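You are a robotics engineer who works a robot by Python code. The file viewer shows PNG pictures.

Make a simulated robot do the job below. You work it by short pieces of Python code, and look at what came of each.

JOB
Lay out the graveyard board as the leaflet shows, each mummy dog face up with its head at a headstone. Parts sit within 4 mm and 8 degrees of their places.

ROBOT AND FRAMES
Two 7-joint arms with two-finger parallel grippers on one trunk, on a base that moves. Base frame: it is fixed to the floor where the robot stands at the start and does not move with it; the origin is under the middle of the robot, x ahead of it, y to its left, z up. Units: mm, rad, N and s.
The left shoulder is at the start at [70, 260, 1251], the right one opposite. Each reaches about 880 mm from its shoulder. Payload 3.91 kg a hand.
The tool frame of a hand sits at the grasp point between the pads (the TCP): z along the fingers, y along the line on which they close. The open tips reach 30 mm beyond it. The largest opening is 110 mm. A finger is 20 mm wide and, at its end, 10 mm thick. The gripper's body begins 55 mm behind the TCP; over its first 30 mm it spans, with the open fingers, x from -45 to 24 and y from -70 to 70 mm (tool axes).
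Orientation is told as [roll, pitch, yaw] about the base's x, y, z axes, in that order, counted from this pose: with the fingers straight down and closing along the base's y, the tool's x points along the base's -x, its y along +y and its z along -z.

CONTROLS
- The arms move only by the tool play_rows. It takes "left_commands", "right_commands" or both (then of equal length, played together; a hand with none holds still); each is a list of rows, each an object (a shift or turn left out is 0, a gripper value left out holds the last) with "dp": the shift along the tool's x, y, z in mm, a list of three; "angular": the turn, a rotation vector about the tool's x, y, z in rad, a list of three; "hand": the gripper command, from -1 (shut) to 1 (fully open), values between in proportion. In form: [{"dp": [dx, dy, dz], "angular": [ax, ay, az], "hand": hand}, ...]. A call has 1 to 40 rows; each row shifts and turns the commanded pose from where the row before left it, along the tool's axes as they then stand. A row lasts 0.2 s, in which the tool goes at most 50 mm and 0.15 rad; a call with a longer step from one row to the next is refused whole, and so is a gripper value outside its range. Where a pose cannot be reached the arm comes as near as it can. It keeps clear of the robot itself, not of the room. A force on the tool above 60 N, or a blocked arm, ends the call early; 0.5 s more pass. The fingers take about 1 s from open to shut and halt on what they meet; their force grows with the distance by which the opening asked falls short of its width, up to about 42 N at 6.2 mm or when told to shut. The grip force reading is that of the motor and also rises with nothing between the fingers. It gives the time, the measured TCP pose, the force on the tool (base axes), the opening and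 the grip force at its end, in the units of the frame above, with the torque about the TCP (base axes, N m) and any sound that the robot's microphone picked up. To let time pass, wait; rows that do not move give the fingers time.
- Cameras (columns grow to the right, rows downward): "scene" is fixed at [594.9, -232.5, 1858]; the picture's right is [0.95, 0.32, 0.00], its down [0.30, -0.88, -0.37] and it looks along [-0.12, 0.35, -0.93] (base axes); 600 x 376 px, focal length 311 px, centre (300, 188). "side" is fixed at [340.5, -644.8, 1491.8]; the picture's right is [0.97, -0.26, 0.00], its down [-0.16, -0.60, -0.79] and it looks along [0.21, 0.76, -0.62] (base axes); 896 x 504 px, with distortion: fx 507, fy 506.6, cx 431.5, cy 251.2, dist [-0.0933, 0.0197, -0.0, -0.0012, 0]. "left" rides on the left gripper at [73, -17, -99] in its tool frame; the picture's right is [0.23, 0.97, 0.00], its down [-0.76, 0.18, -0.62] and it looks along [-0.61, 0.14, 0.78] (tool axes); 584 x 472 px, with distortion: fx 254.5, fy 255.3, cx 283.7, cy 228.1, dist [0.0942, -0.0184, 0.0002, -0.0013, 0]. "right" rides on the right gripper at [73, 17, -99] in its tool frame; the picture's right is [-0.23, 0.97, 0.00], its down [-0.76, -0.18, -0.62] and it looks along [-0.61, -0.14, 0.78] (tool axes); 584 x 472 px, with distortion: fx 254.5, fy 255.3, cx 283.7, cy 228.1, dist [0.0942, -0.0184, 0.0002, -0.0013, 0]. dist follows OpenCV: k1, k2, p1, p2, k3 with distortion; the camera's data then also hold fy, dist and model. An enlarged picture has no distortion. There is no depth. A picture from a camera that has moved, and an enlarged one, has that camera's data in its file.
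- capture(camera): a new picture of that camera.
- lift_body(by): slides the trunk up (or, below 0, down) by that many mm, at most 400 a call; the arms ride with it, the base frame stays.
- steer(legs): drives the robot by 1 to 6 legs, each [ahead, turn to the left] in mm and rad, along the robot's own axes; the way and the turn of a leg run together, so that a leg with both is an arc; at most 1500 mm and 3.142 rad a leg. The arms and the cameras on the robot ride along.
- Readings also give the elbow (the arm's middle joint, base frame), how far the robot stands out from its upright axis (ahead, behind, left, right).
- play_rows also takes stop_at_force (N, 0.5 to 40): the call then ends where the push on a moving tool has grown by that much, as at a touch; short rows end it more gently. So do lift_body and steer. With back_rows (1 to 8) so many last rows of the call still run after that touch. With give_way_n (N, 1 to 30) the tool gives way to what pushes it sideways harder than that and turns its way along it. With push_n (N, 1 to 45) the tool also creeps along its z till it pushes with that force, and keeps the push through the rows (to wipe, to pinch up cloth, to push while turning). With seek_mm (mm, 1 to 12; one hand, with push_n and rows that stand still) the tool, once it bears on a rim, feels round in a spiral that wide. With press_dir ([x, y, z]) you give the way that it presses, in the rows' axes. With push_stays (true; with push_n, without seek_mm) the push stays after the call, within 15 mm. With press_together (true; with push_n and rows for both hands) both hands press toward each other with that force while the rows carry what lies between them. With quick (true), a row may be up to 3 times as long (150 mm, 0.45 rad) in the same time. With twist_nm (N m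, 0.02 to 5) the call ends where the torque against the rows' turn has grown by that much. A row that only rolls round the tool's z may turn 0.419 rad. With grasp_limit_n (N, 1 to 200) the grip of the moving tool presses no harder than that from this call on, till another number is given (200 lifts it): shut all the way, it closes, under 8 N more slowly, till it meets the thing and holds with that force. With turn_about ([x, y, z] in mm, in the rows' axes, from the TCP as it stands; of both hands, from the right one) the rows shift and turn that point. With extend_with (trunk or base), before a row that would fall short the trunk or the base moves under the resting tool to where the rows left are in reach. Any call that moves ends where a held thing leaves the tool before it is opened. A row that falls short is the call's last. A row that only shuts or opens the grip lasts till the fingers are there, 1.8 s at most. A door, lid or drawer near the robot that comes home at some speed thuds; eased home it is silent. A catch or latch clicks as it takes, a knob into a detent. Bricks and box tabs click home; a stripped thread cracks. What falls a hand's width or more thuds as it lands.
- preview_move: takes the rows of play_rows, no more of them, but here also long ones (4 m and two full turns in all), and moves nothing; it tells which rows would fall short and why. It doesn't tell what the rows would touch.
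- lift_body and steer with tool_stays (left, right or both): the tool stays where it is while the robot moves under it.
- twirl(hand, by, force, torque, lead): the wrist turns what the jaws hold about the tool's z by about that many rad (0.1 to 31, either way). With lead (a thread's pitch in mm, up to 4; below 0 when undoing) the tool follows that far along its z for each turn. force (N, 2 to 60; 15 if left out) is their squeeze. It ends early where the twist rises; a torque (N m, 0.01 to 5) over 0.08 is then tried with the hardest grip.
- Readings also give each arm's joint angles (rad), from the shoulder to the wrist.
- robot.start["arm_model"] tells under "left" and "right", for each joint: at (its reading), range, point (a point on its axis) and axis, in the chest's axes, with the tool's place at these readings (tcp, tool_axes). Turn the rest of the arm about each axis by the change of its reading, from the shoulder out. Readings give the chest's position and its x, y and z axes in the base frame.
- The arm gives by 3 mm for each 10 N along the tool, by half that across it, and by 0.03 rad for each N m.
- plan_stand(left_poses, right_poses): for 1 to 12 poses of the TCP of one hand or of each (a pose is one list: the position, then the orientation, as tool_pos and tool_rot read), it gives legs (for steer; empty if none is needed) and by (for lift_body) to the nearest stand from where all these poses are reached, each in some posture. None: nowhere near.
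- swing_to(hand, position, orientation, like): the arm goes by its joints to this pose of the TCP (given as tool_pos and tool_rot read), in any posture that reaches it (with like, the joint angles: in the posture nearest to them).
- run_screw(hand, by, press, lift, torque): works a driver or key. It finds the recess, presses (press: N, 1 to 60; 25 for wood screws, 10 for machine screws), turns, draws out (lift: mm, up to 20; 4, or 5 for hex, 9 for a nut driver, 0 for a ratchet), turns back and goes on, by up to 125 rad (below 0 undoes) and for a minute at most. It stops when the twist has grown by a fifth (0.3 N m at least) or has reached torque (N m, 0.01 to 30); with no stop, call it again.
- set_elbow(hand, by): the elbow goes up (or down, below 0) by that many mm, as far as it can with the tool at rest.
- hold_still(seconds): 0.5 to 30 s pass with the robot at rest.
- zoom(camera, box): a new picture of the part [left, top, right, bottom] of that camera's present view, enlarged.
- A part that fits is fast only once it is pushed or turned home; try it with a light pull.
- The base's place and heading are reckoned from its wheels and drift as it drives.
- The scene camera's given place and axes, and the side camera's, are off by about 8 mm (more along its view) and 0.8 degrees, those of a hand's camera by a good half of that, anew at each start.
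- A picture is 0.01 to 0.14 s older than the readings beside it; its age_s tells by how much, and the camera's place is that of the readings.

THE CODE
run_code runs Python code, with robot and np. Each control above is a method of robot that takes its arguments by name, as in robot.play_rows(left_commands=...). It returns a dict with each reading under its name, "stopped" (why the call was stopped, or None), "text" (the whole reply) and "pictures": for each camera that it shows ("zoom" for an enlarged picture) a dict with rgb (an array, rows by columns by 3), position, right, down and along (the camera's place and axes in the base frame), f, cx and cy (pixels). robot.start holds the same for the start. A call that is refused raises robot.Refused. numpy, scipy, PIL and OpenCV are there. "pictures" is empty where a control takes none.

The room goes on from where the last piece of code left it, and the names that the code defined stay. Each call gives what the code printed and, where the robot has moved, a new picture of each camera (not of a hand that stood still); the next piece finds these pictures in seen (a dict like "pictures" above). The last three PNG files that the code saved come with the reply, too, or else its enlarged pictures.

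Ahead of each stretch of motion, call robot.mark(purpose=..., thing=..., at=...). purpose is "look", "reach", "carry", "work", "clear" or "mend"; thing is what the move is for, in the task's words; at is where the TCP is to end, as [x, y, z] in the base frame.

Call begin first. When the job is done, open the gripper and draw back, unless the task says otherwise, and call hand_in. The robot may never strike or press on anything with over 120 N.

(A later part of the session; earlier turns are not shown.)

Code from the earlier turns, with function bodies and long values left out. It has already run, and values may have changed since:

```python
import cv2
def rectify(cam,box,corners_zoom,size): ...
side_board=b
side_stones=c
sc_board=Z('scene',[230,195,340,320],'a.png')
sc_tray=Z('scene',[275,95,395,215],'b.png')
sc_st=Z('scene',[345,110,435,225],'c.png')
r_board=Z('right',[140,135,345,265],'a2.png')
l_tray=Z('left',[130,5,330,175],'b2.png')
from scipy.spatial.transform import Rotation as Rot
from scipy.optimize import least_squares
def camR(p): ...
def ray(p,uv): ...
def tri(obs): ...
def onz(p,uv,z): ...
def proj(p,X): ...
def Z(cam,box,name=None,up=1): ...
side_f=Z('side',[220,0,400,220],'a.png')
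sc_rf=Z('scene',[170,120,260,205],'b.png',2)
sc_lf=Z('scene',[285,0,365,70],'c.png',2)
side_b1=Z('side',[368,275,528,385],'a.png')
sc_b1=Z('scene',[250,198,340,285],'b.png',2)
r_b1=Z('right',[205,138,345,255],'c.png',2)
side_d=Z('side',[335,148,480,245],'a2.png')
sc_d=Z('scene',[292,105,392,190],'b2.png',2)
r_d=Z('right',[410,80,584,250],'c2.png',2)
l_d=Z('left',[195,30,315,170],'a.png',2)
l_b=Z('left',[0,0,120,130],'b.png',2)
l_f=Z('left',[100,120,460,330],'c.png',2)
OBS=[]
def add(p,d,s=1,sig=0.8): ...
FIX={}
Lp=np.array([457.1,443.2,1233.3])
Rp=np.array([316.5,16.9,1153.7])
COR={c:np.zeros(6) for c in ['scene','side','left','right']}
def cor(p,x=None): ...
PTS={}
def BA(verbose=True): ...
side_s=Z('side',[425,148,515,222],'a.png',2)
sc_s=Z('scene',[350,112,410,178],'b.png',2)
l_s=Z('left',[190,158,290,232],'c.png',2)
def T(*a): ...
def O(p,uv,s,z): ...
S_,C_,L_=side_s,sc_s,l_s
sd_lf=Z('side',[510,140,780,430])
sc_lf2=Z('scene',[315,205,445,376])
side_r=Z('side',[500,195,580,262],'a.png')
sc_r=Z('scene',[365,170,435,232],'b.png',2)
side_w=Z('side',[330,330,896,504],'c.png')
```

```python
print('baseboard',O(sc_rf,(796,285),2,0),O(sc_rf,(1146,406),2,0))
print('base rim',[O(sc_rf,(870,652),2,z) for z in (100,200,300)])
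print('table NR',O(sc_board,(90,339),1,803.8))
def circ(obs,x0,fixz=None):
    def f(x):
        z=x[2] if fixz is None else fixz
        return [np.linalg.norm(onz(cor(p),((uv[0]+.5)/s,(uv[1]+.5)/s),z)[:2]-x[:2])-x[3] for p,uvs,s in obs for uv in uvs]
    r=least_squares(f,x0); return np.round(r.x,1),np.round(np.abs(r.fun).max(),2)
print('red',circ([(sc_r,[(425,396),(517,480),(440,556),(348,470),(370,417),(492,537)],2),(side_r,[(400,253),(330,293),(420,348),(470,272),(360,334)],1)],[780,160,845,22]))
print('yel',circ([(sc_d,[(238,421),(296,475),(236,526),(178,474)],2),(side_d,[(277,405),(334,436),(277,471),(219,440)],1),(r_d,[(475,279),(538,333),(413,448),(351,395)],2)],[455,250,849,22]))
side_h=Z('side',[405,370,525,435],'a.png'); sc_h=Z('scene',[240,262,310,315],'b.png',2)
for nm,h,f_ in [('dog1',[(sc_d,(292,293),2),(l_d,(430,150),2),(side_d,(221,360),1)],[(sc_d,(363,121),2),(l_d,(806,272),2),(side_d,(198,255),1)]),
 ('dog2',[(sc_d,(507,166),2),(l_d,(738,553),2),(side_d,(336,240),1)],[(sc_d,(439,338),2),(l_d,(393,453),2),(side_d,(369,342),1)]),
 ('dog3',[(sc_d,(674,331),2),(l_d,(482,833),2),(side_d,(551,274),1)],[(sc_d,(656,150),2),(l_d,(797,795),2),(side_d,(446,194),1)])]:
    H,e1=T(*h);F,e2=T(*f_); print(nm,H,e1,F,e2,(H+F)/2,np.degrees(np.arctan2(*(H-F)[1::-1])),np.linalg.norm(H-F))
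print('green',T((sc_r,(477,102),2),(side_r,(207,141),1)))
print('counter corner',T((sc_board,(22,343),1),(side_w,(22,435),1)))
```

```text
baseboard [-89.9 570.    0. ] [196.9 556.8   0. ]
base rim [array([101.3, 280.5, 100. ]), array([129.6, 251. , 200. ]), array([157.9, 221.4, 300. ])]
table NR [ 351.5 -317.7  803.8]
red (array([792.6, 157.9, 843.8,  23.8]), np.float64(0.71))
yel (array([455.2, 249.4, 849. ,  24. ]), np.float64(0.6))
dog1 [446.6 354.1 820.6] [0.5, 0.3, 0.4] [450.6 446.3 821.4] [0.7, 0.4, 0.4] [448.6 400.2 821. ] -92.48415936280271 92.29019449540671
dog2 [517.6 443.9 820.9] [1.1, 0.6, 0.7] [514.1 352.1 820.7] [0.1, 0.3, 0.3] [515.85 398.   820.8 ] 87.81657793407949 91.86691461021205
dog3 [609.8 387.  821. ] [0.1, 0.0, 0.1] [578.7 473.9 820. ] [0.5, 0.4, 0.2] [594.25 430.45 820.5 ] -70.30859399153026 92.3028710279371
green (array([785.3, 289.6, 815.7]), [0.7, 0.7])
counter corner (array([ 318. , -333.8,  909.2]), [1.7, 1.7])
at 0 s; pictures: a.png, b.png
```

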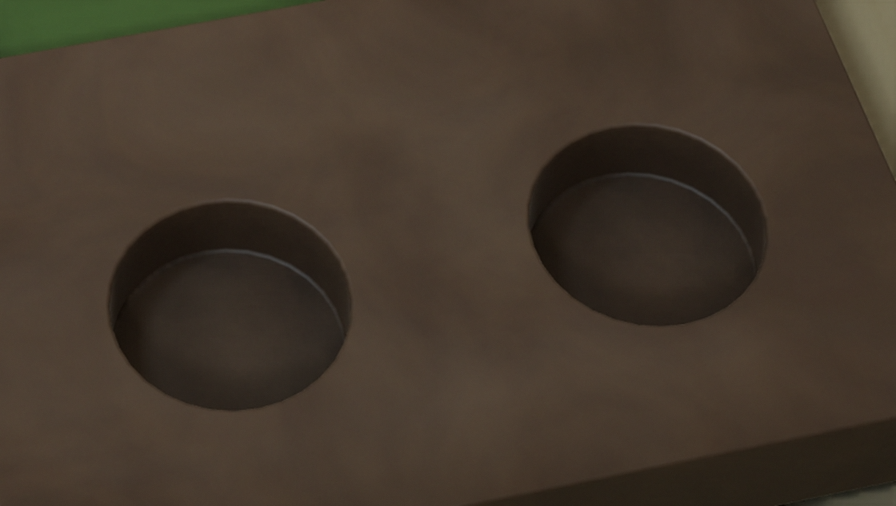

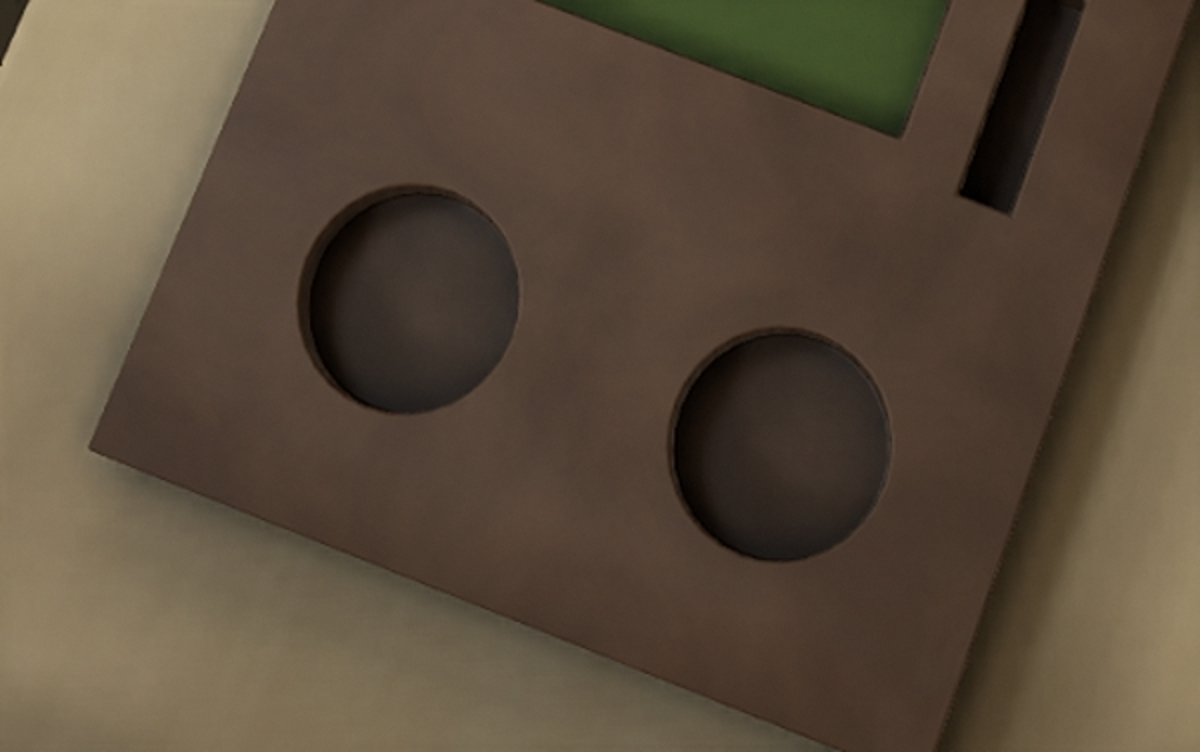

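```python
ZB=827.8
print('red hole',circ([(sc_h,[(413,183),(521,295),(405,414),(296,302)],2),(side_h,[(228,200),(352,308),(232,410),(108,303)],1)],[465,-200,828,25]))
print('yel hole',circ([(sc_h,[(783,326),(892,442),(778,562),(668,446)],2),(side_h,[(638,124),(767,232),(657,325),(527,214)],1)],[555,-200,828,25]))
for z in (808,810,812,814): print(z,O(side_h,(229,250),1,z),O(side_h,(228,200),1,ZB), O(side_b1,(620,337),1,z),O(side_b1,(578,225),1,z))
for z in (818,820,822): print('grave',z,O(side_b1,(563,342),1,z))
AM=robot.start['arm_model']
def Rtool(rpy): return Rot.from_euler('xyz',rpy).as_matrix()@np.diag([-1.,1,-1])
def rpy_of(R): return Rot.from_matrix(R@np.diag([-1.,1,-1])).as_euler('xyz')
def FK(hand,q,chest):
    m=AM[hand]; R=np.eye(3); t=np.zeros(3); pts=[]
    for i in range(7):
        a=np.array(m['axis'][i]);a/=np.linalg.norm(a);p=np.array(m['point'][i])
        pts.append(R@p+t+chest)
        Ri=Rot.from_rotvec(a*(q[i]-m['at'][i])).as_matrix()
        t=R@(p-Ri@p)+t; R=R@Ri
    return R@np.array(m['tcp'])+t+chest,R@np.array(m['tool_axes']).T,np.array(pts)
def IK(hand,P,R,q0,chest,w=0.5):
    rg=np.array(AM[hand]['range']); q0=np.clip(q0,rg[:,0]+.031,rg[:,1]-.031)
    def f(q):
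        p,r,_=FK(hand,q,chest)
        return np.r_[p-P,200*Rot.from_matrix(r@R.T).as_rotvec(),w*(q-q0),0.5*((q-rg.mean(1))/(rg[:,1]-rg[:,0])*2)**5]
    s=least_squares(f,q0,bounds=(rg[:,0]+.03,rg[:,1]-.03))
    return s.x,np.linalg.norm(s.fun[:6])
def Ryt(yaw,tilt=0,head=None):
    # yaw in deg; tilt: finger tips lean toward heading 'head'
    if head is None: head=yaw+180
    h=np.radians(head); ax=np.array([np.sin(h),-np.cos(h),0])
    return Rot.from_rotvec(ax*np.radians(tilt)).as_matrix()@Rtool([0,0,np.radians(yaw)])
poses={'round':([745,331,872],Ryt(-193.6,22)),'round up':([745,331,980],Ryt(-193.6,22)),'s1':([585,22,878],Ryt(-182.4,22)),
'cross':([669,451,895],Ryt(-272.4)),'cross up':([669,451,1000],Ryt(-272.4)),'s2':([589,-48,897],Ryt(-272.4)),'pt':([665,362,885],Ryt(-272.4)),'s3up':([586,-118,990],Ryt(-272.4)),'s3':([586,-118,887],Ryt(-272.4)),
'd3':([594,430,840],Ryt(-250)),'g3':([497,-114,860],Ryt(-182.4)),'d1':([449,400,840],Ryt(-272)),'g2':([499,-44,860],Ryt(-182.4)),'d2':([516,398,840],Ryt(-92)),'g1':([502,25,860],Ryt(-182.4)),
'yel':([455,249,860],Ryt(-182)),'hy':([556,-205,865],Ryt(-182)),'red':([785,159,855],Ryt(-190,30)),'red up':([770,159,950],Ryt(-190,30)),'hr':([460,-195,862],Ryt(-200,30))}
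for cz in (1250,1180,1130,1080):
    q=np.array(robot.start['left_joint angles']); q[6]=0; print('chest',cz)
    for n,(P,R) in poses.items():
        q,e=IK('left',np.array(P,float),R,q,np.array([0,0,cz]))
        print('  ',n,round(e,1),np.round(q,2),np.round(FK('left',q,np.array([0,0,cz]))[2][3]))
pl=[list(map(float,P))+list(map(float,rpy_of(R))) for n,(P,R) in poses.items() if n in('round','s1','cross','cross up','s2','s3','d3','g3','d1','hy','red','hr')]
print(robot.plan_stand(left_poses=pl)['text'])
```

```text
red hole (array([ 467.8, -202.3,  828.4,   25. ]), np.float64(0.35))
yel hole (array([ 557.3, -205.9,  828.3,   24.9]), np.float64(0.13))
808 [ 475.2 -176.2  808. ] [ 474.3 -177.8  827.8] [590.1 -90.8 808. ] [594.  -30.5 808. ]
810 [ 474.8 -177.6  810. ] [ 474.3 -177.8  827.8] [589.3 -92.4 810. ] [593.2 -32.3 810. ]
812 [ 474.4 -178.9  812. ] [ 474.3 -177.8  827.8] [588.6 -94.  812. ] [592.5 -34.1 812. ]
814 [ 474.  -180.3  814. ] [ 474.3 -177.8  827.8] [587.9 -95.6 814. ] [591.7 -35.9 814. ]
grave 818 [564.7 -95.7 818. ]
grave 820 [564.  -97.3 820. ]
grave 822 [563.3 -98.9 822. ]
chest 1250
   round 0.0 [ 1.54 -0.03  2.36  0.75  0.79  0.17  0.37] [ 448.  271. 1217.]
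   round up 0.0 [ 1.72 -0.11  2.18  0.9   1.    0.13  0.44] [ 447.  245. 1289.]
   s1 85.9 [ 1.36 -0.37  2.05  0.06  1.27  0.56  1.7 ] [ 422.  148. 1162.]
   cross 0.0 [ 1.48  0.3   2.46  0.31  1.12  0.76 -0.89] [ 421.  392. 1193.]
   cross up 0.0 [ 1.73  0.21  2.3   0.6   1.22  0.71 -0.93] [ 434.  362. 1289.]
   s2 31.4 [ 1.38 -0.37  2.54  0.06  1.29  0.91  0.06] [ 417.  139. 1155.]
   pt 0.3 [ 1.41  0.14  1.59  0.06  1.41 -0.02 -0.25] [ 435.  344. 1190.]
   s3up 80.3 [ 1.52 -0.37  2.54  0.06  1.44  0.7   0.18] [ 427.  139. 1207.]
   s3 76.5 [ 1.35 -0.37  2.54  0.06  1.23  0.74  0.  ] [ 414.  139. 1145.]
   d3 25.9 [ 1.31  0.26  1.5   0.06  1.43 -0.15  0.04] [ 416.  387. 1161.]
   g3 100.5 [ 1.26 -0.37  2.54  0.06  1.37  0.74  1.67] [ 404.  139. 1117.]
   d1 0.0 [ 1.48 -0.27  1.98  1.81  1.16 -0.19 -1.55] [ 439.  187. 1202.]
   g2 71.4 [ 1.28 -0.37  2.54  0.06  1.44  0.91  1.74] [ 406.  139. 1122.]
   d2 0.0 [ 1.56 -0.2   2.13  1.56  1.01 -0.    1.74] [ 446.  212. 1231.]
   g1 71.3 [ 1.27 -0.37  2.45  0.06  1.44  0.99  1.77] [ 407.  141. 1122.]
   yel 19.1 [ 1.8  -0.37  2.54  1.93  0.75 -0.06  0.11] [ 425.  139. 1309.]
   hy 142.7 [ 1.27 -0.37  2.54  0.06  1.2   0.53  1.53] [ 405.  139. 1120.]
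   red 0.9 [ 1.3  -0.16  1.55  0.06  0.78 -0.04  1.5 ] [ 435.  232. 1149.]
   red up 22.9 [ 1.47 -0.17  1.53  0.06  1.04 -0.06  1.52] [ 446.  227. 1214.]
   hr 197.2 [ 1.18 -0.37  2.54  0.06  1.15  0.38  0.97] [ 392.  139. 1090.]
chest 1180
   round 0.0 [ 1.7  -0.07  2.35  0.9   0.85  0.19  0.32] [ 449.  257. 1206.]
   round up 0.0 [ 1.85 -0.1   2.2   0.93  1.06  0.23  0.42] [ 439.  246. 1267.]
   s1 90.1 [ 1.5  -0.37  2.19  0.06  1.43  0.69  1.77] [ 429.  146. 1135.]
   cross 0.0 [ 1.59  0.3   2.3   0.31  1.33  0.7  -0.73] [ 425.  393. 1167.]
   cross up 0.0 [ 1.86  0.24  2.38  0.6   1.27  0.87 -0.9 ] [ 424.  370. 1261.]
   s2 35.0 [ 1.49 -0.37  2.54  0.06  1.44  0.88  0.18] [ 426.  139. 1127.]
   pt 0.0 [ 1.66 -0.06  2.06  0.81  1.27  0.39 -0.83] [ 449.  264. 1199.]
   s3up 90.9 [ 1.62 -0.37  2.54  0.06  1.44  0.67  0.19] [ 430.  139. 1174.]
   s3 78.8 [ 1.47 -0.37  2.54  0.06  1.4   0.72  0.15] [ 424.  139. 1119.]
   d3 0.0 [ 1.62 -0.08  2.    1.2   1.18  0.2  -0.8 ] [ 449.  259. 1186.]
   g3 111.7 [ 1.37 -0.37  2.54  0.06  1.44  0.7   1.73] [ 416.  139. 1082.]
   d1 0.0 [ 1.66 -0.27  2.    1.94  1.16 -0.06 -1.67] [ 442.  186. 1201.]
   g2 90.3 [ 1.37 -0.37  2.54  0.06  1.44  0.87  1.74] [ 416.  139. 1083.]
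   d2 0.0 [ 1.72 -0.22  2.11  1.68  1.05  0.09  1.66] [ 443.  204. 1219.]
   g1 93.4 [ 1.41 -0.37  2.54  0.17  1.44  1.    1.7 ] [ 420.  139. 1096.]
   yel 21.4 [ 1.99 -0.37  2.54  2.04  0.78  0.04  0.05] [ 408.  139. 1303.]
   hy 146.0 [ 1.4  -0.37  2.54  0.06  1.36  0.52  1.67] [ 419.  139. 1093.]
   red 11.1 [ 1.42 -0.16  1.53  0.06  0.94 -0.06  1.52] [ 444.  229. 1125.]
   red up 24.6 [ 1.59 -0.17  1.52  0.06  1.17 -0.08  1.53] [ 448.  227. 1190.]
   hr 208.0 [ 1.34 -0.37  2.54  0.06  1.34  0.41  1.15] [ 413.  139. 1072.]
chest 1130
   round 0.0 [ 1.79 -0.08  2.35  0.96  0.89  0.24  0.31] [ 444.  253. 1193.]
   round up 0.0 [ 1.93 -0.08  2.22  0.92  1.09  0.32  0.44] [ 431.  252. 1247.]
   s1 91.0 [ 1.56 -0.37  2.44  0.06  1.44  0.96  1.77] [ 430.  141. 1104.]
   cross 0.0 [ 1.68  0.3   2.32  0.32  1.4   0.77 -0.69] [ 424.  395. 1147.]
   cross up 0.0 [ 1.95  0.27  2.52  0.61  1.22  1.06 -0.93] [ 413.  378. 1241.]
   s2 49.0 [ 1.56 -0.37  2.54  0.06  1.44  0.86  0.18] [ 429.  139. 1102.]
   pt 0.0 [ 1.76 -0.07  2.1   0.87  1.29  0.47 -0.86] [ 445.  262. 1187.]
   s3up 101.6 [ 1.7  -0.37  2.54  0.06  1.44  0.64  0.21] [ 429.  139. 1152.]
   s3 82.0 [ 1.55 -0.37  2.54  0.06  1.44  0.69  0.18] [ 428.  139. 1096.]
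   d3 0.0 [ 1.72 -0.09  2.01  1.27  1.21  0.27 -0.85] [ 447.  255. 1175.]
   g3 126.0 [ 1.44 -0.37  2.54  0.06  1.44  0.67  1.74] [ 422.  139. 1057.]
   d1 0.0 [ 1.79 -0.27  1.99  2.    1.16  0.05 -1.73] [ 435.  184. 1199.]
   g2 110.5 [ 1.44 -0.37  2.54  0.06  1.44  0.84  1.75] [ 422.  139. 1058.]
   d2 0.0 [ 1.83 -0.23  2.1   1.74  1.07  0.17  1.62] [ 436.  200. 1210.]
   g1 109.5 [ 1.62 -0.37  2.54  0.51  1.44  0.82  1.48] [ 430.  139. 1122.]
   yel 22.2 [ 2.12 -0.37  2.54  2.09  0.79  0.14  0.03] [ 389.  139. 1297.]
   hy 148.1 [ 1.49 -0.37  2.54  0.06  1.44  0.5   1.75] [ 425.  139. 1074.]
   red 14.5 [ 1.51 -0.16  1.53  0.06  1.04 -0.06  1.52] [ 448.  229. 1108.]
   red up 22.6 [ 1.68 -0.17  1.52  0.06  1.24 -0.09  1.53] [ 446.  226. 1171.]
   hr 212.7 [ 1.44 -0.37  2.54  0.06  1.44  0.41  1.25] [ 423.  139. 1059.]
chest 1080
   round 0.0 [ 1.88 -0.08  2.35  0.98  0.93  0.3   0.31] [ 437.  253. 1176.]
   round up 0.0 [ 2.01 -0.05  2.26  0.86  1.13  0.43  0.47] [ 421.  264. 1223.]
   s1 92.7 [ 1.64 -0.37  2.54  0.06  1.44  1.06  1.77] [ 430.  139. 1078.]
   cross 0.0 [ 1.78  0.31  2.41  0.38  1.41  0.91 -0.72] [ 421.  394. 1132.]
   cross up 6.5 [ 2.06  0.25  2.54  0.67  1.18  1.12 -0.97] [ 402.  372. 1227.]
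   s2 67.0 [ 1.64 -0.37  2.54  0.06  1.44  0.84  0.19] [ 430.  139. 1079.]
   pt 0.0 [ 1.86 -0.05  2.14  0.87  1.32  0.57 -0.86] [ 438.  267. 1171.]
   s3up 112.6 [ 1.78 -0.37  2.54  0.06  1.44  0.62  0.22] [ 426.  139. 1131.]
   s3 90.3 [ 1.62 -0.37  2.54  0.06  1.44  0.67  0.19] [ 430.  139. 1072.]
   d3 0.0 [ 1.83 -0.09  2.02  1.3   1.23  0.36 -0.87] [ 440.  254. 1164.]
   g3 142.2 [ 1.52 -0.37  2.54  0.06  1.44  0.63  1.75] [ 427.  139. 1035.]
   d1 0.0 [ 1.92 -0.28  1.98  2.04  1.15  0.16 -1.76] [ 423.  182. 1195.]
   g2 131.4 [ 1.52 -0.37  2.54  0.06  1.44  0.82  1.75] [ 427.  139. 1036.]
   d2 0.0 [ 1.94 -0.24  2.08  1.77  1.09  0.27  1.6 ] [ 425.  198. 1200.]
   g1 120.1 [ 1.82 -0.37  2.54  0.84  1.44  0.7   1.24] [ 424.  139. 1145.]
   yel 22.6 [ 2.26 -0.37  2.54  2.12  0.8   0.25  0.02] [ 363.  139. 1288.]
   hy 152.1 [ 1.56 -0.37  2.54  0.06  1.44  0.47  1.76] [ 428.  139. 1050.]
   red 15.1 [ 1.59 -0.17  1.53  0.06  1.13 -0.07  1.52] [ 448.  228. 1090.]
   red up 18.1 [ 1.76 -0.17  1.52  0.06  1.31 -0.1   1.53] [ 441.  226. 1151.]
   hr 217.3 [ 1.53 -0.37  2.54  0.06  1.44  0.38  1.28] [ 427.  139. 1039.]
legs: [[0.0, -0.785], [106.1, 0.0], [0.0, 0.524]]
by: 0.0
at 0 s; pictures: scene, side
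```

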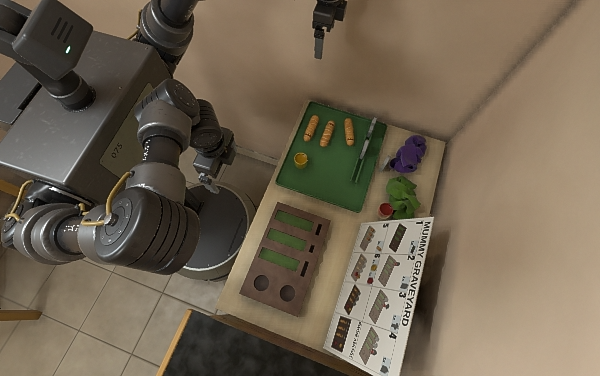

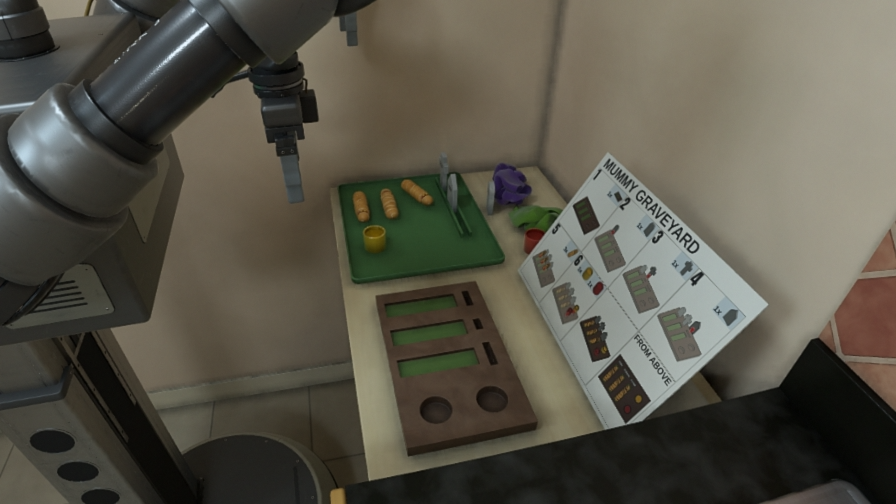

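```python
def Rz(a): return Rot.from_euler('z',a).as_matrix()
poses={'round':([752,330,880],Ryt(-283.6)),'round up':([752,330,980],Ryt(-283.6)),'s1':([592,22,886],Ryt(-272.4)),
'cross':([669,451,895],Ryt(-272.4)),'cross up':([669,451,1000],Ryt(-272.4)),'s2':([589,-48,897],Ryt(-272.4)),'pt':([665,362,885],Ryt(-272.4)),'s3up':([586,-118,990],Ryt(-272.4)),'s3':([586,-118,887],Ryt(-272.4)),
'd3':([594,430,840],Ryt(-250)),'g3':([497,-114,860],Ryt(-182.4)),'d1':([449,400,840],Ryt(-272)),'g2':([499,-44,860],Ryt(-182.4)),'d2':([516,398,840],Ryt(-92)),'g1':([502,25,860],Ryt(-182.4)),
'yel':([455,249,860],Ryt(-182)),'yelup':([455,249,960],Ryt(-182)),'mid':([500,0,960],Ryt(-182)),'hy':([557,-206,865],Ryt(-182)),'red':([792,158,850],Ryt(-180)),'red up':([770,159,950],Ryt(-180)),'hr':([468,-202,862],Ryt(-180))}
rg=np.array(AM['left']['range'])
def evalstand(th,cz,q0,verbose=False,off=(0,0)):
    q=np.array(q0); W=Rz(np.radians(th)); out=[]
    o=np.r_[off,0]
    for n,(P,R) in poses.items():
        q2,e=IK('left',W.T@(np.array(P,float)-o),W.T@R,q,np.array([0,0,cz]),w=0.1)
        el=W@FK('left',q2,np.array([0,0,cz]))[2][3]+o; mg=np.minimum(q2-rg[:,0],rg[:,1]-q2)
        out.append((n,e,mg.min(),el[1]))
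        if verbose: print('  ',n,round(e,1),np.round(q2,2),np.round(el))
    print(th,cz,'fail',[(n,round(e)) for n,e,m,y in out if e>1],'margin',min((round(m,2),n) for n,e,m,y in out),'elbow y',round(max(y for n,e,m,y in out)))
for th in (-30,-40,-50,-60):
    for cz in (1250,1150):
        evalstand(th,cz,[1.8,0.2,2.1,1.5,1.0,0.3,0])
print('other branch')
for th in (0,-15,-30):
    for cz in (1250,1150):
        evalstand(th,cz,[1.8,0.2,-2.1,1.5,-1.0,0.3,0])
```

```text
-30 1250 fail [('s2', 4), ('s3up', 29), ('s3', 25), ('g3', 69), ('g2', 41), ('g1', 8), ('mid', 23), ('hy', 45), ('hr', 79)] margin (np.float64(0.03), 'g1') elbow y 261
-30 1150 fail [('s2', 7), ('s3up', 26), ('s3', 29), ('g3', 74), ('g2', 44), ('g1', 10), ('yelup', 13), ('mid', 24), ('hy', 52), ('hr', 99)] margin (np.float64(0.03), 'g1') elbow y 260
-40 1250 fail [('g3', 29), ('yelup', 12), ('hy', 21), ('hr', 71)] margin (np.float64(0.03), 'g2') elbow y 274
-40 1150 fail [('g3', 32), ('g2', 1), ('yel', 12), ('yelup', 26), ('hy', 27), ('hr', 76)] margin (np.float64(0.03), 'g2') elbow y 274
-50 1250 fail [('yelup', 14), ('hr', 31)] margin (np.float64(0.03), 'hr') elbow y 302
-50 1150 fail [('yel', 14), ('yelup', 28), ('mid', 7), ('hr', 34)] margin (np.float64(0.03), 'g1') elbow y 280
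-60 1250 fail [('yelup', 5), ('mid', 15)] margin (np.float64(0.03), 'mid') elbow y 266
-60 1150 fail [('g2', 5), ('g1', 17), ('yel', 5), ('yelup', 18), ('mid', 28)] margin (np.float64(0.03), 'g1') elbow y 240
other branch
0 1250 fail [('round', 32), ('round up', 27), ('s3up', 23), ('s3', 28), ('hy', 65), ('red', 65), ('red up', 40), ('hr', 43)] margin (np.float64(0.03), 'g3') elbow y 552
0 1150 fail [('round', 27), ('round up', 31), ('cross up', 4), ('s3up', 24), ('s3', 23), ('hy', 60), ('red', 54), ('red up', 40), ('hr', 41)] margin (np.float64(0.03), 'cross up') elbow y 559
-15 1250 fail [('hy', 3), ('red', 21)] margin (np.float64(0.03), 'hy') elbow y 562
-15 1150 fail [('round up', 2), ('red', 13), ('red up', 3)] margin (np.float64(0.03), 'red') elbow y 574
-30 1250 fail [('cross up', 6), ('yelup', 7)] margin (np.float64(0.03), 'cross up') elbow y 533
-30 1150 fail [('cross', 3), ('cross up', 68), ('yel', 7), ('yelup', 29)] margin (np.float64(0.03), 'cross') elbow y 540
at 0 s; pictures: none, as the robot has not moved
```

```python
import time
from scipy.optimize import minimize
def mk(hand):
    m=AM[hand]; A=np.array(m['axis']);A/=np.linalg.norm(A,axis=1)[:,None]
    K=[np.array([[0,-a[2],a[1]],[a[2],0,-a[0]],[-a[1],a[0],0]]) for a in A]
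    return A,np.array(m['point']),K,[k@k for k in K],np.array(m['at']),np.array(m['tcp']),np.array(m['tool_axes']).T
MK={h:mk(h) for h in AM}
I3=np.eye(3)
def fk(q,hand='left'):
    A,Pn,K,K2,at,tcp,TA=MK[hand]; R=I3;t=np.zeros(3);ps=np.zeros((7,3));ax=np.zeros((7,3))
    s=np.sin(q-at);c=1-np.cos(q-at)
    for i in range(7):
        ps[i]=R@Pn[i]+t;ax[i]=R@A[i];R=R@(I3+s[i]*K[i]+c[i]*K2[i]);t=ps[i]-R@Pn[i]
    p=R@tcp+t
    return p,R@TA,ps,np.vstack([np.cross(ax,p-ps).T/300,ax.T])
def best(P,R,q0):
    cache={}
    def g(x):
        k=x.tobytes()
        if k not in cache: cache.clear(); cache[k]=fk(x[:7])
        return cache[k]
    def eq(x):
        p,r,_,J=g(x); return np.r_[(p-P)/300,cv2.Rodrigues(r@R.T)[0].ravel()]
    G=np.vstack([np.c_[np.eye(7),-np.ones(7)],np.c_[-np.eye(7),-np.ones(7)]]);h=np.r_[-rg[:,0],rg[:,1]]
    s=minimize(lambda x:-x[7],np.r_[q0,0],jac=lambda x:np.r_[np.zeros(7),-1],method='SLSQP',constraints=[{'type':'eq','fun':eq,'jac':lambda x:np.c_[g(x)[3],np.zeros(6)]},{'type':'ineq','fun':lambda x:G@x+h,'jac':lambda x:G}],options={'maxiter':40,'ftol':1e-4})
    ok=np.linalg.norm(eq(s.x))<3e-3
    return s.x[:7],(s.x[7] if ok else -9)
def ev(th,cz,off=(0,0),q0=[1.6,0.3,2.1,1.5,1.0,0.0,0],verbose=False):
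    W=Rz(np.radians(th));o=np.r_[off,cz];out=[]
    for n,(P,R) in poses.items():
        q,m=best(W.T@(np.array(P,float)-o),W.T@R,np.array(q0,float)); el=W@fk(q)[2][3]+o
        out.append((round(float(m),2),n,el[1]))
        if verbose: print('  ',n,round(m,2),np.round(q,2),np.round(el))
    print(th,cz,off,[x[:2] for x in sorted(out)[:6]],round(max(x[2] for x in out)))
t0=time.time()
for th in (-50,-60,-70,-80):
    for cz in (1250,1320,1390):
        ev(th,cz)
print(time.time()-t0)
for th,off in ((-15,(70,-75)),(-25,(50,-50)),(-30,(0,0)),(-35,(0,0)),(-40,(0,0))):
    for cz in (1250,1320):
        ev(th,cz,off,[1.6,0.2,-2.1,1.5,-1.0,0.0,0])
```

```text
-50 1250 (0, 0) [(-9.0, 'yel'), (-0.07, 'hr'), (-0.03, 'yelup'), (0.05, 'mid'), (0.07, 'g3'), (0.08, 'hy')] 320
-50 1320 (0, 0) [(-0.05, 'hr'), (0.08, 'g3'), (0.08, 'yelup'), (0.1, 'hy'), (0.16, 'mid'), (0.17, 'g2')] 349
-50 1390 (0, 0) [(-0.02, 'hr'), (0.06, 'd1'), (0.09, 'g3'), (0.12, 'hy'), (0.15, 'd2'), (0.16, 'yel')] 303
-60 1250 (0, 0) [(-0.15, 'd1'), (-0.03, 'mid'), (0.01, 'yelup'), (0.06, 'hr'), (0.12, 'g1'), (0.17, 'g2')] 250
-60 1320 (0, 0) [(0.0, 'cross'), (0.01, 'd3'), (0.03, 'yel'), (0.07, 'hr'), (0.07, 'mid'), (0.11, 'yelup')] 292
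-60 1390 (0, 0) [(-1.23, 'yelup'), (-0.08, 'd1'), (0.01, 'yel'), (0.08, 'hr'), (0.15, 'pt'), (0.17, 'd3')] 381
-70 1250 (0, 0) [(-0.08, 'mid'), (0.04, 'cross up'), (0.09, 'g1'), (0.09, 'yelup'), (0.11, 'g2'), (0.18, 'g3')] 247
-70 1320 (0, 0) [(-0.21, 'yel'), (0.03, 'mid'), (0.06, 'round'), (0.2, 'yelup'), (0.21, 'g1'), (0.21, 'hr')] 262
-70 1390 (0, 0) [(-3.79, 'd1'), (-0.19, 'yelup'), (-0.16, 'yel'), (0.07, 'pt'), (0.18, 'mid'), (0.2, 'cross up')] 280
-80 1250 (0, 0) [(-2.04, 'yelup'), (-1.5, 'd3'), (-1.39, 'd2'), (-1.35, 'yel'), (-0.08, 'mid'), (0.09, 'g2')] 326
-80 1320 (0, 0) [(-4.91, 'cross up'), (-3.07, 'd1'), (-1.77, 'd3'), (-1.34, 'yel'), (-1.22, 'yelup'), (-0.08, 'd2')] 334
-80 1390 (0, 0) [(-9.0, 'cross'), (-9.0, 'd1'), (-2.43, 'd3'), (-1.63, 'yel'), (-1.3, 'yelup'), (0.08, 'g1')] 319
0.6177518367767334
-15 1250 (70, -75) [(-1.64, 'yelup'), (-1.28, 'd2'), (0.13, 'cross up'), (0.17, 'yel'), (0.18, 'cross'), (0.18, 'round up')] 512
-15 1320 (70, -75) [(-0.06, 'd2'), (0.11, 'yelup'), (0.16, 'cross up'), (0.2, 'round up'), (0.22, 'cross'), (0.22, 'round')] 509
-25 1250 (50, -50) [(-1.89, 'yel'), (-1.54, 'yelup'), (-1.25, 'round up'), (-1.24, 'd2'), (-0.02, 'cross up'), (0.15, 'cross')] 520
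-25 1320 (50, -50) [(-2.69, 'round up'), (-2.16, 'yel'), (-1.77, 'yelup'), (-1.31, 'd2'), (0.12, 'cross up'), (0.22, 'cross')] 482
-30 1250 (0, 0) [(-1.77, 'yel'), (-1.68, 'yelup'), (-1.38, 'round up'), (-1.32, 'd2'), (0.01, 'cross up'), (0.2, 'cross')] 546
-30 1320 (0, 0) [(-1.84, 'd2'), (-1.8, 'yelup'), (-1.15, 'round up'), (0.17, 'cross up'), (0.23, 'red'), (0.26, 'round')] 504
-35 1250 (0, 0) [(-2.19, 'd2'), (-1.94, 'yel'), (-1.61, 'yelup'), (0.11, 'cross'), (0.14, 'round up'), (0.21, 'round')] 535
-35 1320 (0, 0) [(-1.83, 'yelup'), (-1.35, 'd2'), (-0.92, 'yel'), (0.19, 'round up'), (0.25, 'cross'), (0.27, 'round')] 469
-40 1250 (0, 0) [(-2.19, 'd2'), (-1.76, 'yel'), (-1.56, 'yelup'), (-1.26, 'cross up'), (0.08, 'round up'), (0.18, 'mid')] 514
-40 1320 (0, 0) [(-9.0, 'yelup'), (-2.35, 'd2'), (-2.18, 'yel'), (0.15, 'd1'), (0.15, 'round up'), (0.26, 'round')] 508
at 0 s; pictures: none, as the robot has not moved
```

```python
def best(P,R,q0,n=120):
    q=np.array(q0,float)
    for it in range(n):
        p,r,_,J=fk(q); e=np.r_[(P-p)/300,cv2.Rodrigues(R@r.T)[0].ravel()]
        Jp=J.T@np.linalg.inv(J@J.T+1e-4*np.eye(6)); dq=Jp@e
        lo=np.exp(-(q-rg[:,0])*20);hi=np.exp(-(rg[:,1]-q)*20); g=(lo-hi)/(lo.sum()+hi.sum())
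        if it<n-5: dq+=(np.eye(7)-Jp@J)@g*0.08
        mx=np.abs(dq).max()
        if mx>0.15: dq*=0.15/mx
        q+=dq
    return q,(np.minimum(q-rg[:,0],rg[:,1]-q).min() if np.linalg.norm(e)<3e-3 else -9)
for th in (-50,-55,-60,-65,-70,-80):
    for cz in (1250,1320,1390):
        ev(th,cz)
for th,off in ((-15,(70,-75)),(-30,(0,0)),(-40,(0,0))):
    for cz in (1250,1320):
        ev(th,cz,off,[1.6,0.2,-2.1,1.5,-1.0,0.0,0])
ev(-65,1390,verbose=True)
```

```text
-50 1250 (0, 0) [(-0.08, 'hr'), (-0.05, 'yelup'), (0.05, 'mid'), (0.06, 'g3'), (0.07, 'hy'), (0.13, 'yel')] 296
-50 1320 (0, 0) [(-0.06, 'hr'), (0.05, 'd1'), (0.06, 'g3'), (0.06, 'yelup'), (0.08, 'hy'), (0.16, 'd2')] 264
-50 1390 (0, 0) [(-0.03, 'hr'), (0.06, 'd1'), (0.08, 'g3'), (0.11, 'hy'), (0.15, 'd2'), (0.15, 'g2')] 300
-55 1250 (0, 0) [(-0.04, 'yelup'), (-0.01, 'hr'), (-0.01, 'mid'), (0.13, 'hy'), (0.14, 'g3'), (0.14, 'yel')] 283
-55 1320 (0, 0) [(-0.07, 'd1'), (-0.0, 'hr'), (0.08, 'yelup'), (0.1, 'mid'), (0.1, 'yel'), (0.11, 'd3')] 302
-55 1390 (0, 0) [(-0.01, 'd1'), (0.02, 'hr'), (0.08, 'd2'), (0.08, 'yel'), (0.13, 'g3'), (0.16, 'cross')] 274
-60 1250 (0, 0) [(-0.05, 'mid'), (-0.02, 'yelup'), (0.05, 'hr'), (0.11, 'g1'), (0.17, 'g2'), (0.17, 'yel')] 265
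-60 1320 (0, 0) [(-0.18, 'd1'), (-0.0, 'd3'), (0.02, 'yel'), (0.06, 'hr'), (0.06, 'mid'), (0.1, 'yelup')] 274
-60 1390 (0, 0) [(-0.08, 'd1'), (0.0, 'yel'), (0.01, 'd2'), (0.07, 'hr'), (0.14, 'pt'), (0.19, 'g3')] 259
-65 1250 (0, 0) [(-0.16, 'cross up'), (-0.08, 'mid'), (0.02, 'yelup'), (0.09, 'g1'), (0.13, 'g2'), (0.13, 'hr')] 253
-65 1320 (0, 0) [(-0.28, 'd1'), (-0.09, 'yel'), (-0.08, 'd3'), (0.03, 'mid'), (0.09, 'round'), (0.11, 'cross up')] 262
-65 1390 (0, 0) [(-0.13, 'd1'), (-0.08, 'yel'), (-0.03, 'd2'), (0.07, 'pt'), (0.13, 'hr'), (0.2, 'mid')] 250
-70 1250 (0, 0) [(-0.1, 'mid'), (-0.03, 'cross up'), (0.08, 'g1'), (0.08, 'yelup'), (0.1, 'g2'), (0.18, 'g3')] 246
-70 1320 (0, 0) [(-0.36, 'd1'), (-0.22, 'yel'), (-0.08, 'd3'), (0.01, 'mid'), (0.06, 'round'), (0.2, 'g1')] 260
-70 1390 (0, 0) [(-0.17, 'yel'), (-0.15, 'd1'), (-0.02, 'd2'), (0.07, 'pt'), (0.18, 'mid'), (0.19, 'hr')] 251
-80 1250 (0, 0) [(-0.11, 'mid'), (-0.01, 'yelup'), (0.07, 'g2'), (0.09, 'g1'), (0.1, 'round up'), (0.11, 'g3')] 259
-80 1320 (0, 0) [(-0.45, 'yel'), (-0.43, 'd1'), (0.01, 'mid'), (0.08, 'g1'), (0.09, 'red'), (0.18, 'g2')] 266
-80 1390 (0, 0) [(-9.0, 'cross'), (-1.16, 'red'), (-0.32, 'yel'), (0.07, 'g1'), (0.09, 'd3'), (0.12, 'd1')] 265
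-15 1250 (70, -75) [(-0.02, 'yelup'), (0.12, 'cross up'), (0.17, 'cross'), (0.17, 'round up'), (0.17, 'yel'), (0.2, 'round')] 525
-15 1320 (70, -75) [(0.11, 'yelup'), (0.15, 'cross up'), (0.19, 'round up'), (0.21, 'cross'), (0.21, 'round'), (0.29, 'hr')] 510
-30 1250 (0, 0) [(-0.01, 'cross up'), (-0.01, 'yelup'), (0.16, 'round up'), (0.19, 'cross'), (0.19, 'yel'), (0.22, 'round')] 541
-30 1320 (0, 0) [(0.12, 'yelup'), (0.16, 'cross up'), (0.2, 'round up'), (0.23, 'red'), (0.25, 'round'), (0.26, 'cross')] 515
-40 1250 (0, 0) [(-0.09, 'yelup'), (0.08, 'round up'), (0.1, 'cross up'), (0.13, 'cross'), (0.13, 'yel'), (0.17, 'round')] 503
-40 1320 (0, 0) [(0.06, 'yelup'), (0.11, 'cross up'), (0.13, 'round up'), (0.22, 'cross'), (0.25, 'round'), (0.29, 'mid')] 470
   round 0.6 [ 0.06  0.77  1.65  0.7   0.82 -1.41  0.03] [ 529.  154. 1139.]
   round up 0.39 [ 1.82  1.41  2.18  1.09  0.78  0.39 -1.76] [ 623.  172. 1382.]
   s1 0.33 [ 1.21  0.32  2.24  1.84  1.13 -0.47 -1.08] [ 530. -185. 1248.]
   cross 0.56 [-0.21  0.77  1.99  0.7   0.82 -1.45 -0.02] [ 495.  224. 1145.]
   cross up 0.44 [ 1.73  1.63  2.03  1.01  1.03  0.3  -1.64] [ 585.  250. 1369.]
   s2 0.37 [ 1.29  0.16  2.19  1.85  1.08 -0.42 -0.9 ] [ 490. -234. 1270.]
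   pt 0.07 [ 0.29  0.95  2.44  0.88  1.39 -0.66 -0.99] [ 569.  149. 1188.]
   s3up 0.41 [ 1.59  0.05  2.15  2.01  1.03 -0.22 -0.9 ] [ 465. -276. 1379.]
   s3 0.41 [ 1.29  0.01  2.16  1.74  1.04 -0.37 -0.65] [ 445. -266. 1271.]
   d3 0.54 [-0.15  0.54  2.    0.96  0.85 -1.47  0.27] [ 438.  191. 1084.]
   g3 0.25 [ 1.25 -0.15  2.28  1.91  0.94 -0.54  0.96] [ 385. -286. 1250.]
   d1 -0.13 [ 0.03  0.64  2.67  1.29  1.6  -0.99 -1.52] [ 472.  165. 1095.]
   g2 0.34 [ 1.13 -0.04  2.23  1.98  1.11 -0.66  0.73] [ 415. -253. 1212.]
   d2 -0.03 [ 0.07  0.7   2.55  1.15  1.49 -0.96  1.88] [ 495.  160. 1110.]
   g1 0.27 [ 1.07  0.16  2.3   2.    1.19 -0.71  0.46] [ 472. -204. 1194.]
   yel -0.08 [ 0.57  0.67  2.65  1.86  1.53 -0.77 -0.27] [ 545.   32. 1134.]
   yelup 0.3 [ 1.96  1.44  2.08  2.21  0.76 -0.44 -0.78] [ 620.  182. 1385.]
   mid 0.2 [ 1.41  0.26  2.28  2.32  1.15 -0.56  0.15] [ 523. -221. 1312.]
   hy 0.28 [ 1.33 -0.12  2.24  1.61  0.88 -0.26  1.2 ] [ 398. -292. 1281.]
   red 0.3 [ 0.68  0.88  2.15  0.47  1.17 -0.37  1.27] [ 598.   63. 1209.]
   red up 0.35 [1.34 0.92 2.22 1.21 1.09 0.02 0.53] [ 636.   -1. 1324.]
   hr 0.13 [ 1.38 -0.27  2.4   1.82  0.73 -0.38  1.24] [ 342. -313. 1296.]
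-65 1390 (0, 0) [(-0.13, 'd1'), (-0.08, 'yel'), (-0.03, 'd2'), (0.07, 'pt'), (0.13, 'hr'), (0.2, 'mid')] 250
at 0 s; pictures: none, as the robot has not moved
```

```python
def rows_from(P0,R0,seq):
    rows=[];P=np.array(P0,float);R=R0
    for it in seq:
        P1,R1=np.array(it[0],float),it[1]
        r={'dp':[float(v) for v in R.T@(P1-P)],'angular':[float(v) for v in Rot.from_matrix(R.T@R1).as_rotvec()]}
        if len(it)>2 and it[2] is not None: r['hand']=float(it[2])
        rows.append(r);P,R=P1,R1
    return rows
def pv(th,cz,off,seq):
    W=Rz(np.radians(th));o=np.r_[off,cz-1250]
    s=[(W.T@(np.array(P,float)-o),W.T@R) for P,R in seq]
    return robot.preview_move(left_commands=rows_from(robot.start['left_tool_pos'],Rtool(robot.start['left_tool_rot']),s))
def up(n,z): P,R=poses[n]; return ([P[0],P[1],z],R)
def dip(n,z): return [up(n,z),poses[n],up(n,z)]
th,cz,off=-55,1290,(0,0)
seq=[([650,100,1130],Ryt(-170))]+dip('round',980)+dip('s1',940)+dip('cross',980)+dip('s2',990)+dip('pt',980)+dip('s3',990)[:2]
r=pv(th,cz,off,seq);print(r['text']);print(r.keys())
for th,off in ((-55,(-50,0)),(-55,(-90,0)),(-60,(-50,0)),(-60,(-90,0)),(-60,(-60,35)),(-65,(-70,40)),(-65,(-90,0)),(-50,(-64,-53))):
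    for cz in (1200,1250,1300): ev(th,cz,off,[1.8,0.6,2.0,1.5,0.8,0.0,0])
```

```text
every row is in reach
dict_keys(['stopped', 'text', 'every row is in reach', 'pictures'])
-55 1200 (-50, 0) [(0.06, 'yelup'), (0.07, 'hr'), (0.11, 'mid'), (0.17, 'yel'), (0.21, 'g1'), (0.21, 'hy')] 263
-55 1250 (-50, 0) [(0.07, 'hr'), (0.1, 'yelup'), (0.15, 'mid'), (0.21, 'g3'), (0.21, 'hy'), (0.27, 'yel')] 274
-55 1300 (-50, 0) [(0.06, 'round'), (0.08, 'hr'), (0.15, 'd3'), (0.16, 'red'), (0.17, 'yelup'), (0.21, 'g3')] 295
-55 1200 (-90, 0) [(0.04, 'red'), (0.13, 'hr'), (0.18, 'yelup'), (0.23, 'cross up'), (0.25, 'mid'), (0.26, 'round')] 283
-55 1250 (-90, 0) [(-0.28, 'red'), (-0.13, 'round'), (0.14, 'hr'), (0.23, 'yelup'), (0.27, 'g3'), (0.28, 'hy')] 291
-55 1300 (-90, 0) [(-0.75, 'red'), (-0.75, 'round'), (0.1, 'd1'), (0.14, 'd3'), (0.14, 'hr'), (0.26, 'round up')] 306
-60 1200 (-50, 0) [(0.07, 'mid'), (0.08, 'yelup'), (0.12, 'cross up'), (0.14, 'hr'), (0.17, 'g1'), (0.2, 'yel')] 255
-60 1250 (-50, 0) [(0.11, 'mid'), (0.12, 'yelup'), (0.14, 'hr'), (0.23, 'cross up'), (0.27, 'g1'), (0.28, 'hy')] 264
-60 1300 (-50, 0) [(-0.17, 'round'), (0.14, 'hr'), (0.18, 'mid'), (0.2, 'yelup'), (0.22, 'red'), (0.28, 'g3')] 278
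-60 1200 (-90, 0) [(-0.24, 'cross up'), (0.11, 'red'), (0.19, 'cross'), (0.2, 'mid'), (0.2, 'yelup'), (0.21, 'hr')] 309
-60 1250 (-90, 0) [(-0.25, 'red'), (-0.22, 'cross up'), (0.0, 'round'), (0.21, 'hr'), (0.24, 'yelup'), (0.25, 'mid')] 296
-60 1300 (-90, 0) [(-1.16, 'round'), (-0.76, 'red'), (0.17, 'cross up'), (0.17, 'pt'), (0.21, 'hr'), (0.25, 'yel')] 311
-60 1200 (-60, 35) [(0.04, 'yelup'), (0.12, 'hr'), (0.13, 'mid'), (0.16, 'yel'), (0.23, 'g1'), (0.27, 'g3')] 260
-60 1250 (-60, 35) [(0.09, 'yelup'), (0.13, 'hr'), (0.18, 'mid'), (0.26, 'g3'), (0.26, 'yel'), (0.28, 'hy')] 271
-60 1300 (-60, 35) [(0.03, 'round'), (0.06, 'red'), (0.13, 'hr'), (0.16, 'yelup'), (0.22, 'yel'), (0.24, 'mid')] 289
-65 1200 (-70, 40) [(-0.01, 'cross up'), (0.09, 'yelup'), (0.13, 'cross'), (0.13, 'mid'), (0.21, 'hr'), (0.21, 'yel')] 259
-65 1250 (-70, 40) [(0.11, 'cross up'), (0.13, 'yelup'), (0.17, 'mid'), (0.21, 'hr'), (0.26, 'red'), (0.3, 'yel')] 268
-65 1300 (-70, 40) [(-0.23, 'red'), (0.13, 'cross up'), (0.21, 'hr'), (0.21, 'yelup'), (0.24, 'mid'), (0.35, 'g3')] 283
-65 1200 (-90, 0) [(-0.62, 'cross up'), (-0.05, 'round up'), (0.12, 'cross'), (0.14, 'red'), (0.17, 'mid'), (0.24, 'yelup')] 311
-65 1250 (-90, 0) [(-0.28, 'red'), (-0.18, 'cross up'), (0.03, 'round up'), (0.21, 'mid'), (0.27, 'cross'), (0.28, 'hr')] 319
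-65 1300 (-90, 0) [(-2.09, 'round'), (-0.9, 'red'), (0.1, 'cross up'), (0.28, 'hr'), (0.28, 'mid'), (0.32, 'cross')] 312
-50 1200 (-64, -53) [(0.07, 'hr'), (0.16, 'mid'), (0.19, 'yelup'), (0.2, 'hy'), (0.23, 'g3'), (0.25, 'cross up')] 275
-50 1250 (-64, -53) [(-0.09, 'round'), (-0.03, 'red'), (0.08, 'hr'), (0.2, 'mid'), (0.21, 'hy'), (0.23, 'g3')] 283
-50 1300 (-64, -53) [(-0.63, 'round'), (-0.44, 'red'), (0.08, 'hr'), (0.12, 'd1'), (0.14, 'd3'), (0.22, 'hy')] 300
at 0 s; pictures: scene, side
```

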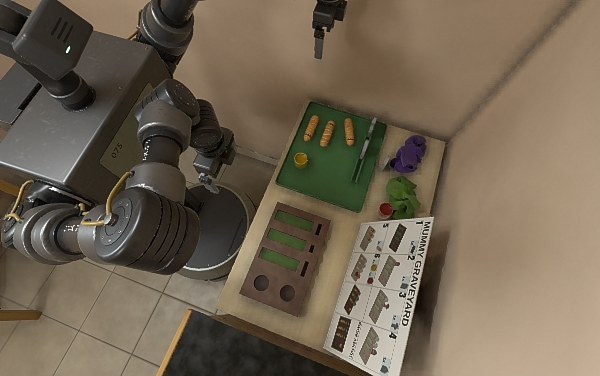

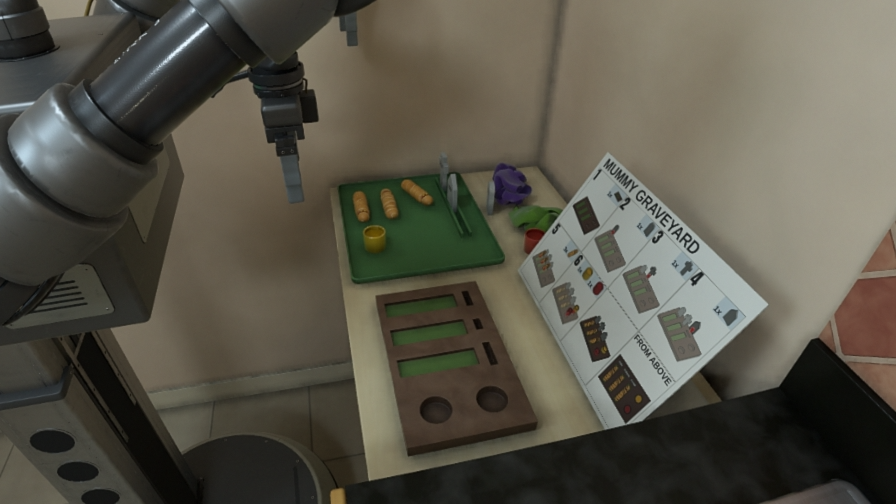

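```python
sc0=dict(robot.start['pictures']['scene']);sc0['cam']='scene'
print('chair foot',O(sc0,(40,315),1,0),[O(sc0,(5,187),1,z) for z in (0,450,800)])
poses['red']=([786,158,850],Ryt(-180,15));poses['hr']=([462,-202,856],Ryt(-180,15))
s0=[([650,100,1130],Ryt(-170))]
seqs=[s0+dip('round',960)+dip('s1',930)+dip('cross',970)+dip('s2',990)+dip('pt',950)+dip('s3',990)[:2],
 s0+[up('s3',980)]+dip('d3',920)+dip('g3',920)+dip('d1',920)+dip('g2',920),
 s0+[up('g2',920)]+dip('d2',920)+dip('g1',920)+dip('yel',930)+dip('hy',930),
 s0+[up('hy',980)]+dip('red',980)+dip('hr',930)]
for th,cz,off in ((-60,1250,(0,0)),(-60,1250,(-45,26)),(-63,1250,(-55,34)),(-60,1250,(-50,0))):
    for i,s in enumerate(seqs):
        try: print(th,cz,off,i,pv(th,cz,off,s)['text'][:400])
        except robot.Refused as e: print(i,e)
_=Z('scene',[0,0,300,376],'a.png',2)
```

```text
chair foot [-738.8 -707.9    0. ] [array([-1400.8,  -125.4,     0. ]), array([-917.8, -153.3,  450. ]), array([-542.2, -175. ,  800. ])]
-60 1250 (0, 0) 0 every row is in reach
-60 1250 (0, 0) 1 left hand would fall short: row 9, 10, 12 (row 9: joint 3, 4 at its end (1 is at the shoulder); short by 416.0 mm and 1.257 rad; another posture of the arm reaches the last pose; with extend_with the robot looks for a place from which the rows are in reach)
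-60 1250 (0, 0) 2 left hand would fall short: row 9, 12 (row 9: joint 3, 4 at its end (1 is at the shoulder); short by 214.0 mm and 0.0 rad; another posture of the arm reaches the last pose; with extend_with the robot looks for a place from which the rows are in reach)
-60 1250 (0, 0) 3 left hand would fall short: row 6, 7, 8 (row 6: the arm would meet the robot's body; short by 61.0 mm and 0.0 rad; another posture of the arm reaches the last pose; with extend_with the robot looks for a place from which the rows are in reach)
-60 1250 (-45, 26) 0 every row is in reach
-60 1250 (-45, 26) 1 every row is in reach
-60 1250 (-45, 26) 2 every row is in reach
-60 1250 (-45, 26) 3 left hand would fall short: row 6, 7, 8 (row 6: the arm would meet the robot's body; short by 37.0 mm and 0.0 rad; another posture of the arm reaches the last pose; with extend_with the robot looks for a place from which the rows are in reach)
-63 1250 (-55, 34) 0 every row is in reach
-63 1250 (-55, 34) 1 every row is in reach
-63 1250 (-55, 34) 2 every row is in reach
-63 1250 (-55, 34) 3 every row is in reach
-60 1250 (-50, 0) 0 every row is in reach
-60 1250 (-50, 0) 1 every row is in reach
-60 1250 (-50, 0) 2 every row is in reach
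-60 1250 (-50, 0) 3 left hand would fall short: row 6 (row 6: the arm would meet the robot's body; short by 23.0 mm and 0.0 rad; another posture of the arm reaches the last pose; with extend_with the robot looks for a place from which the rows are in reach)
at 0 s; pictures: scene, side, a.png
```

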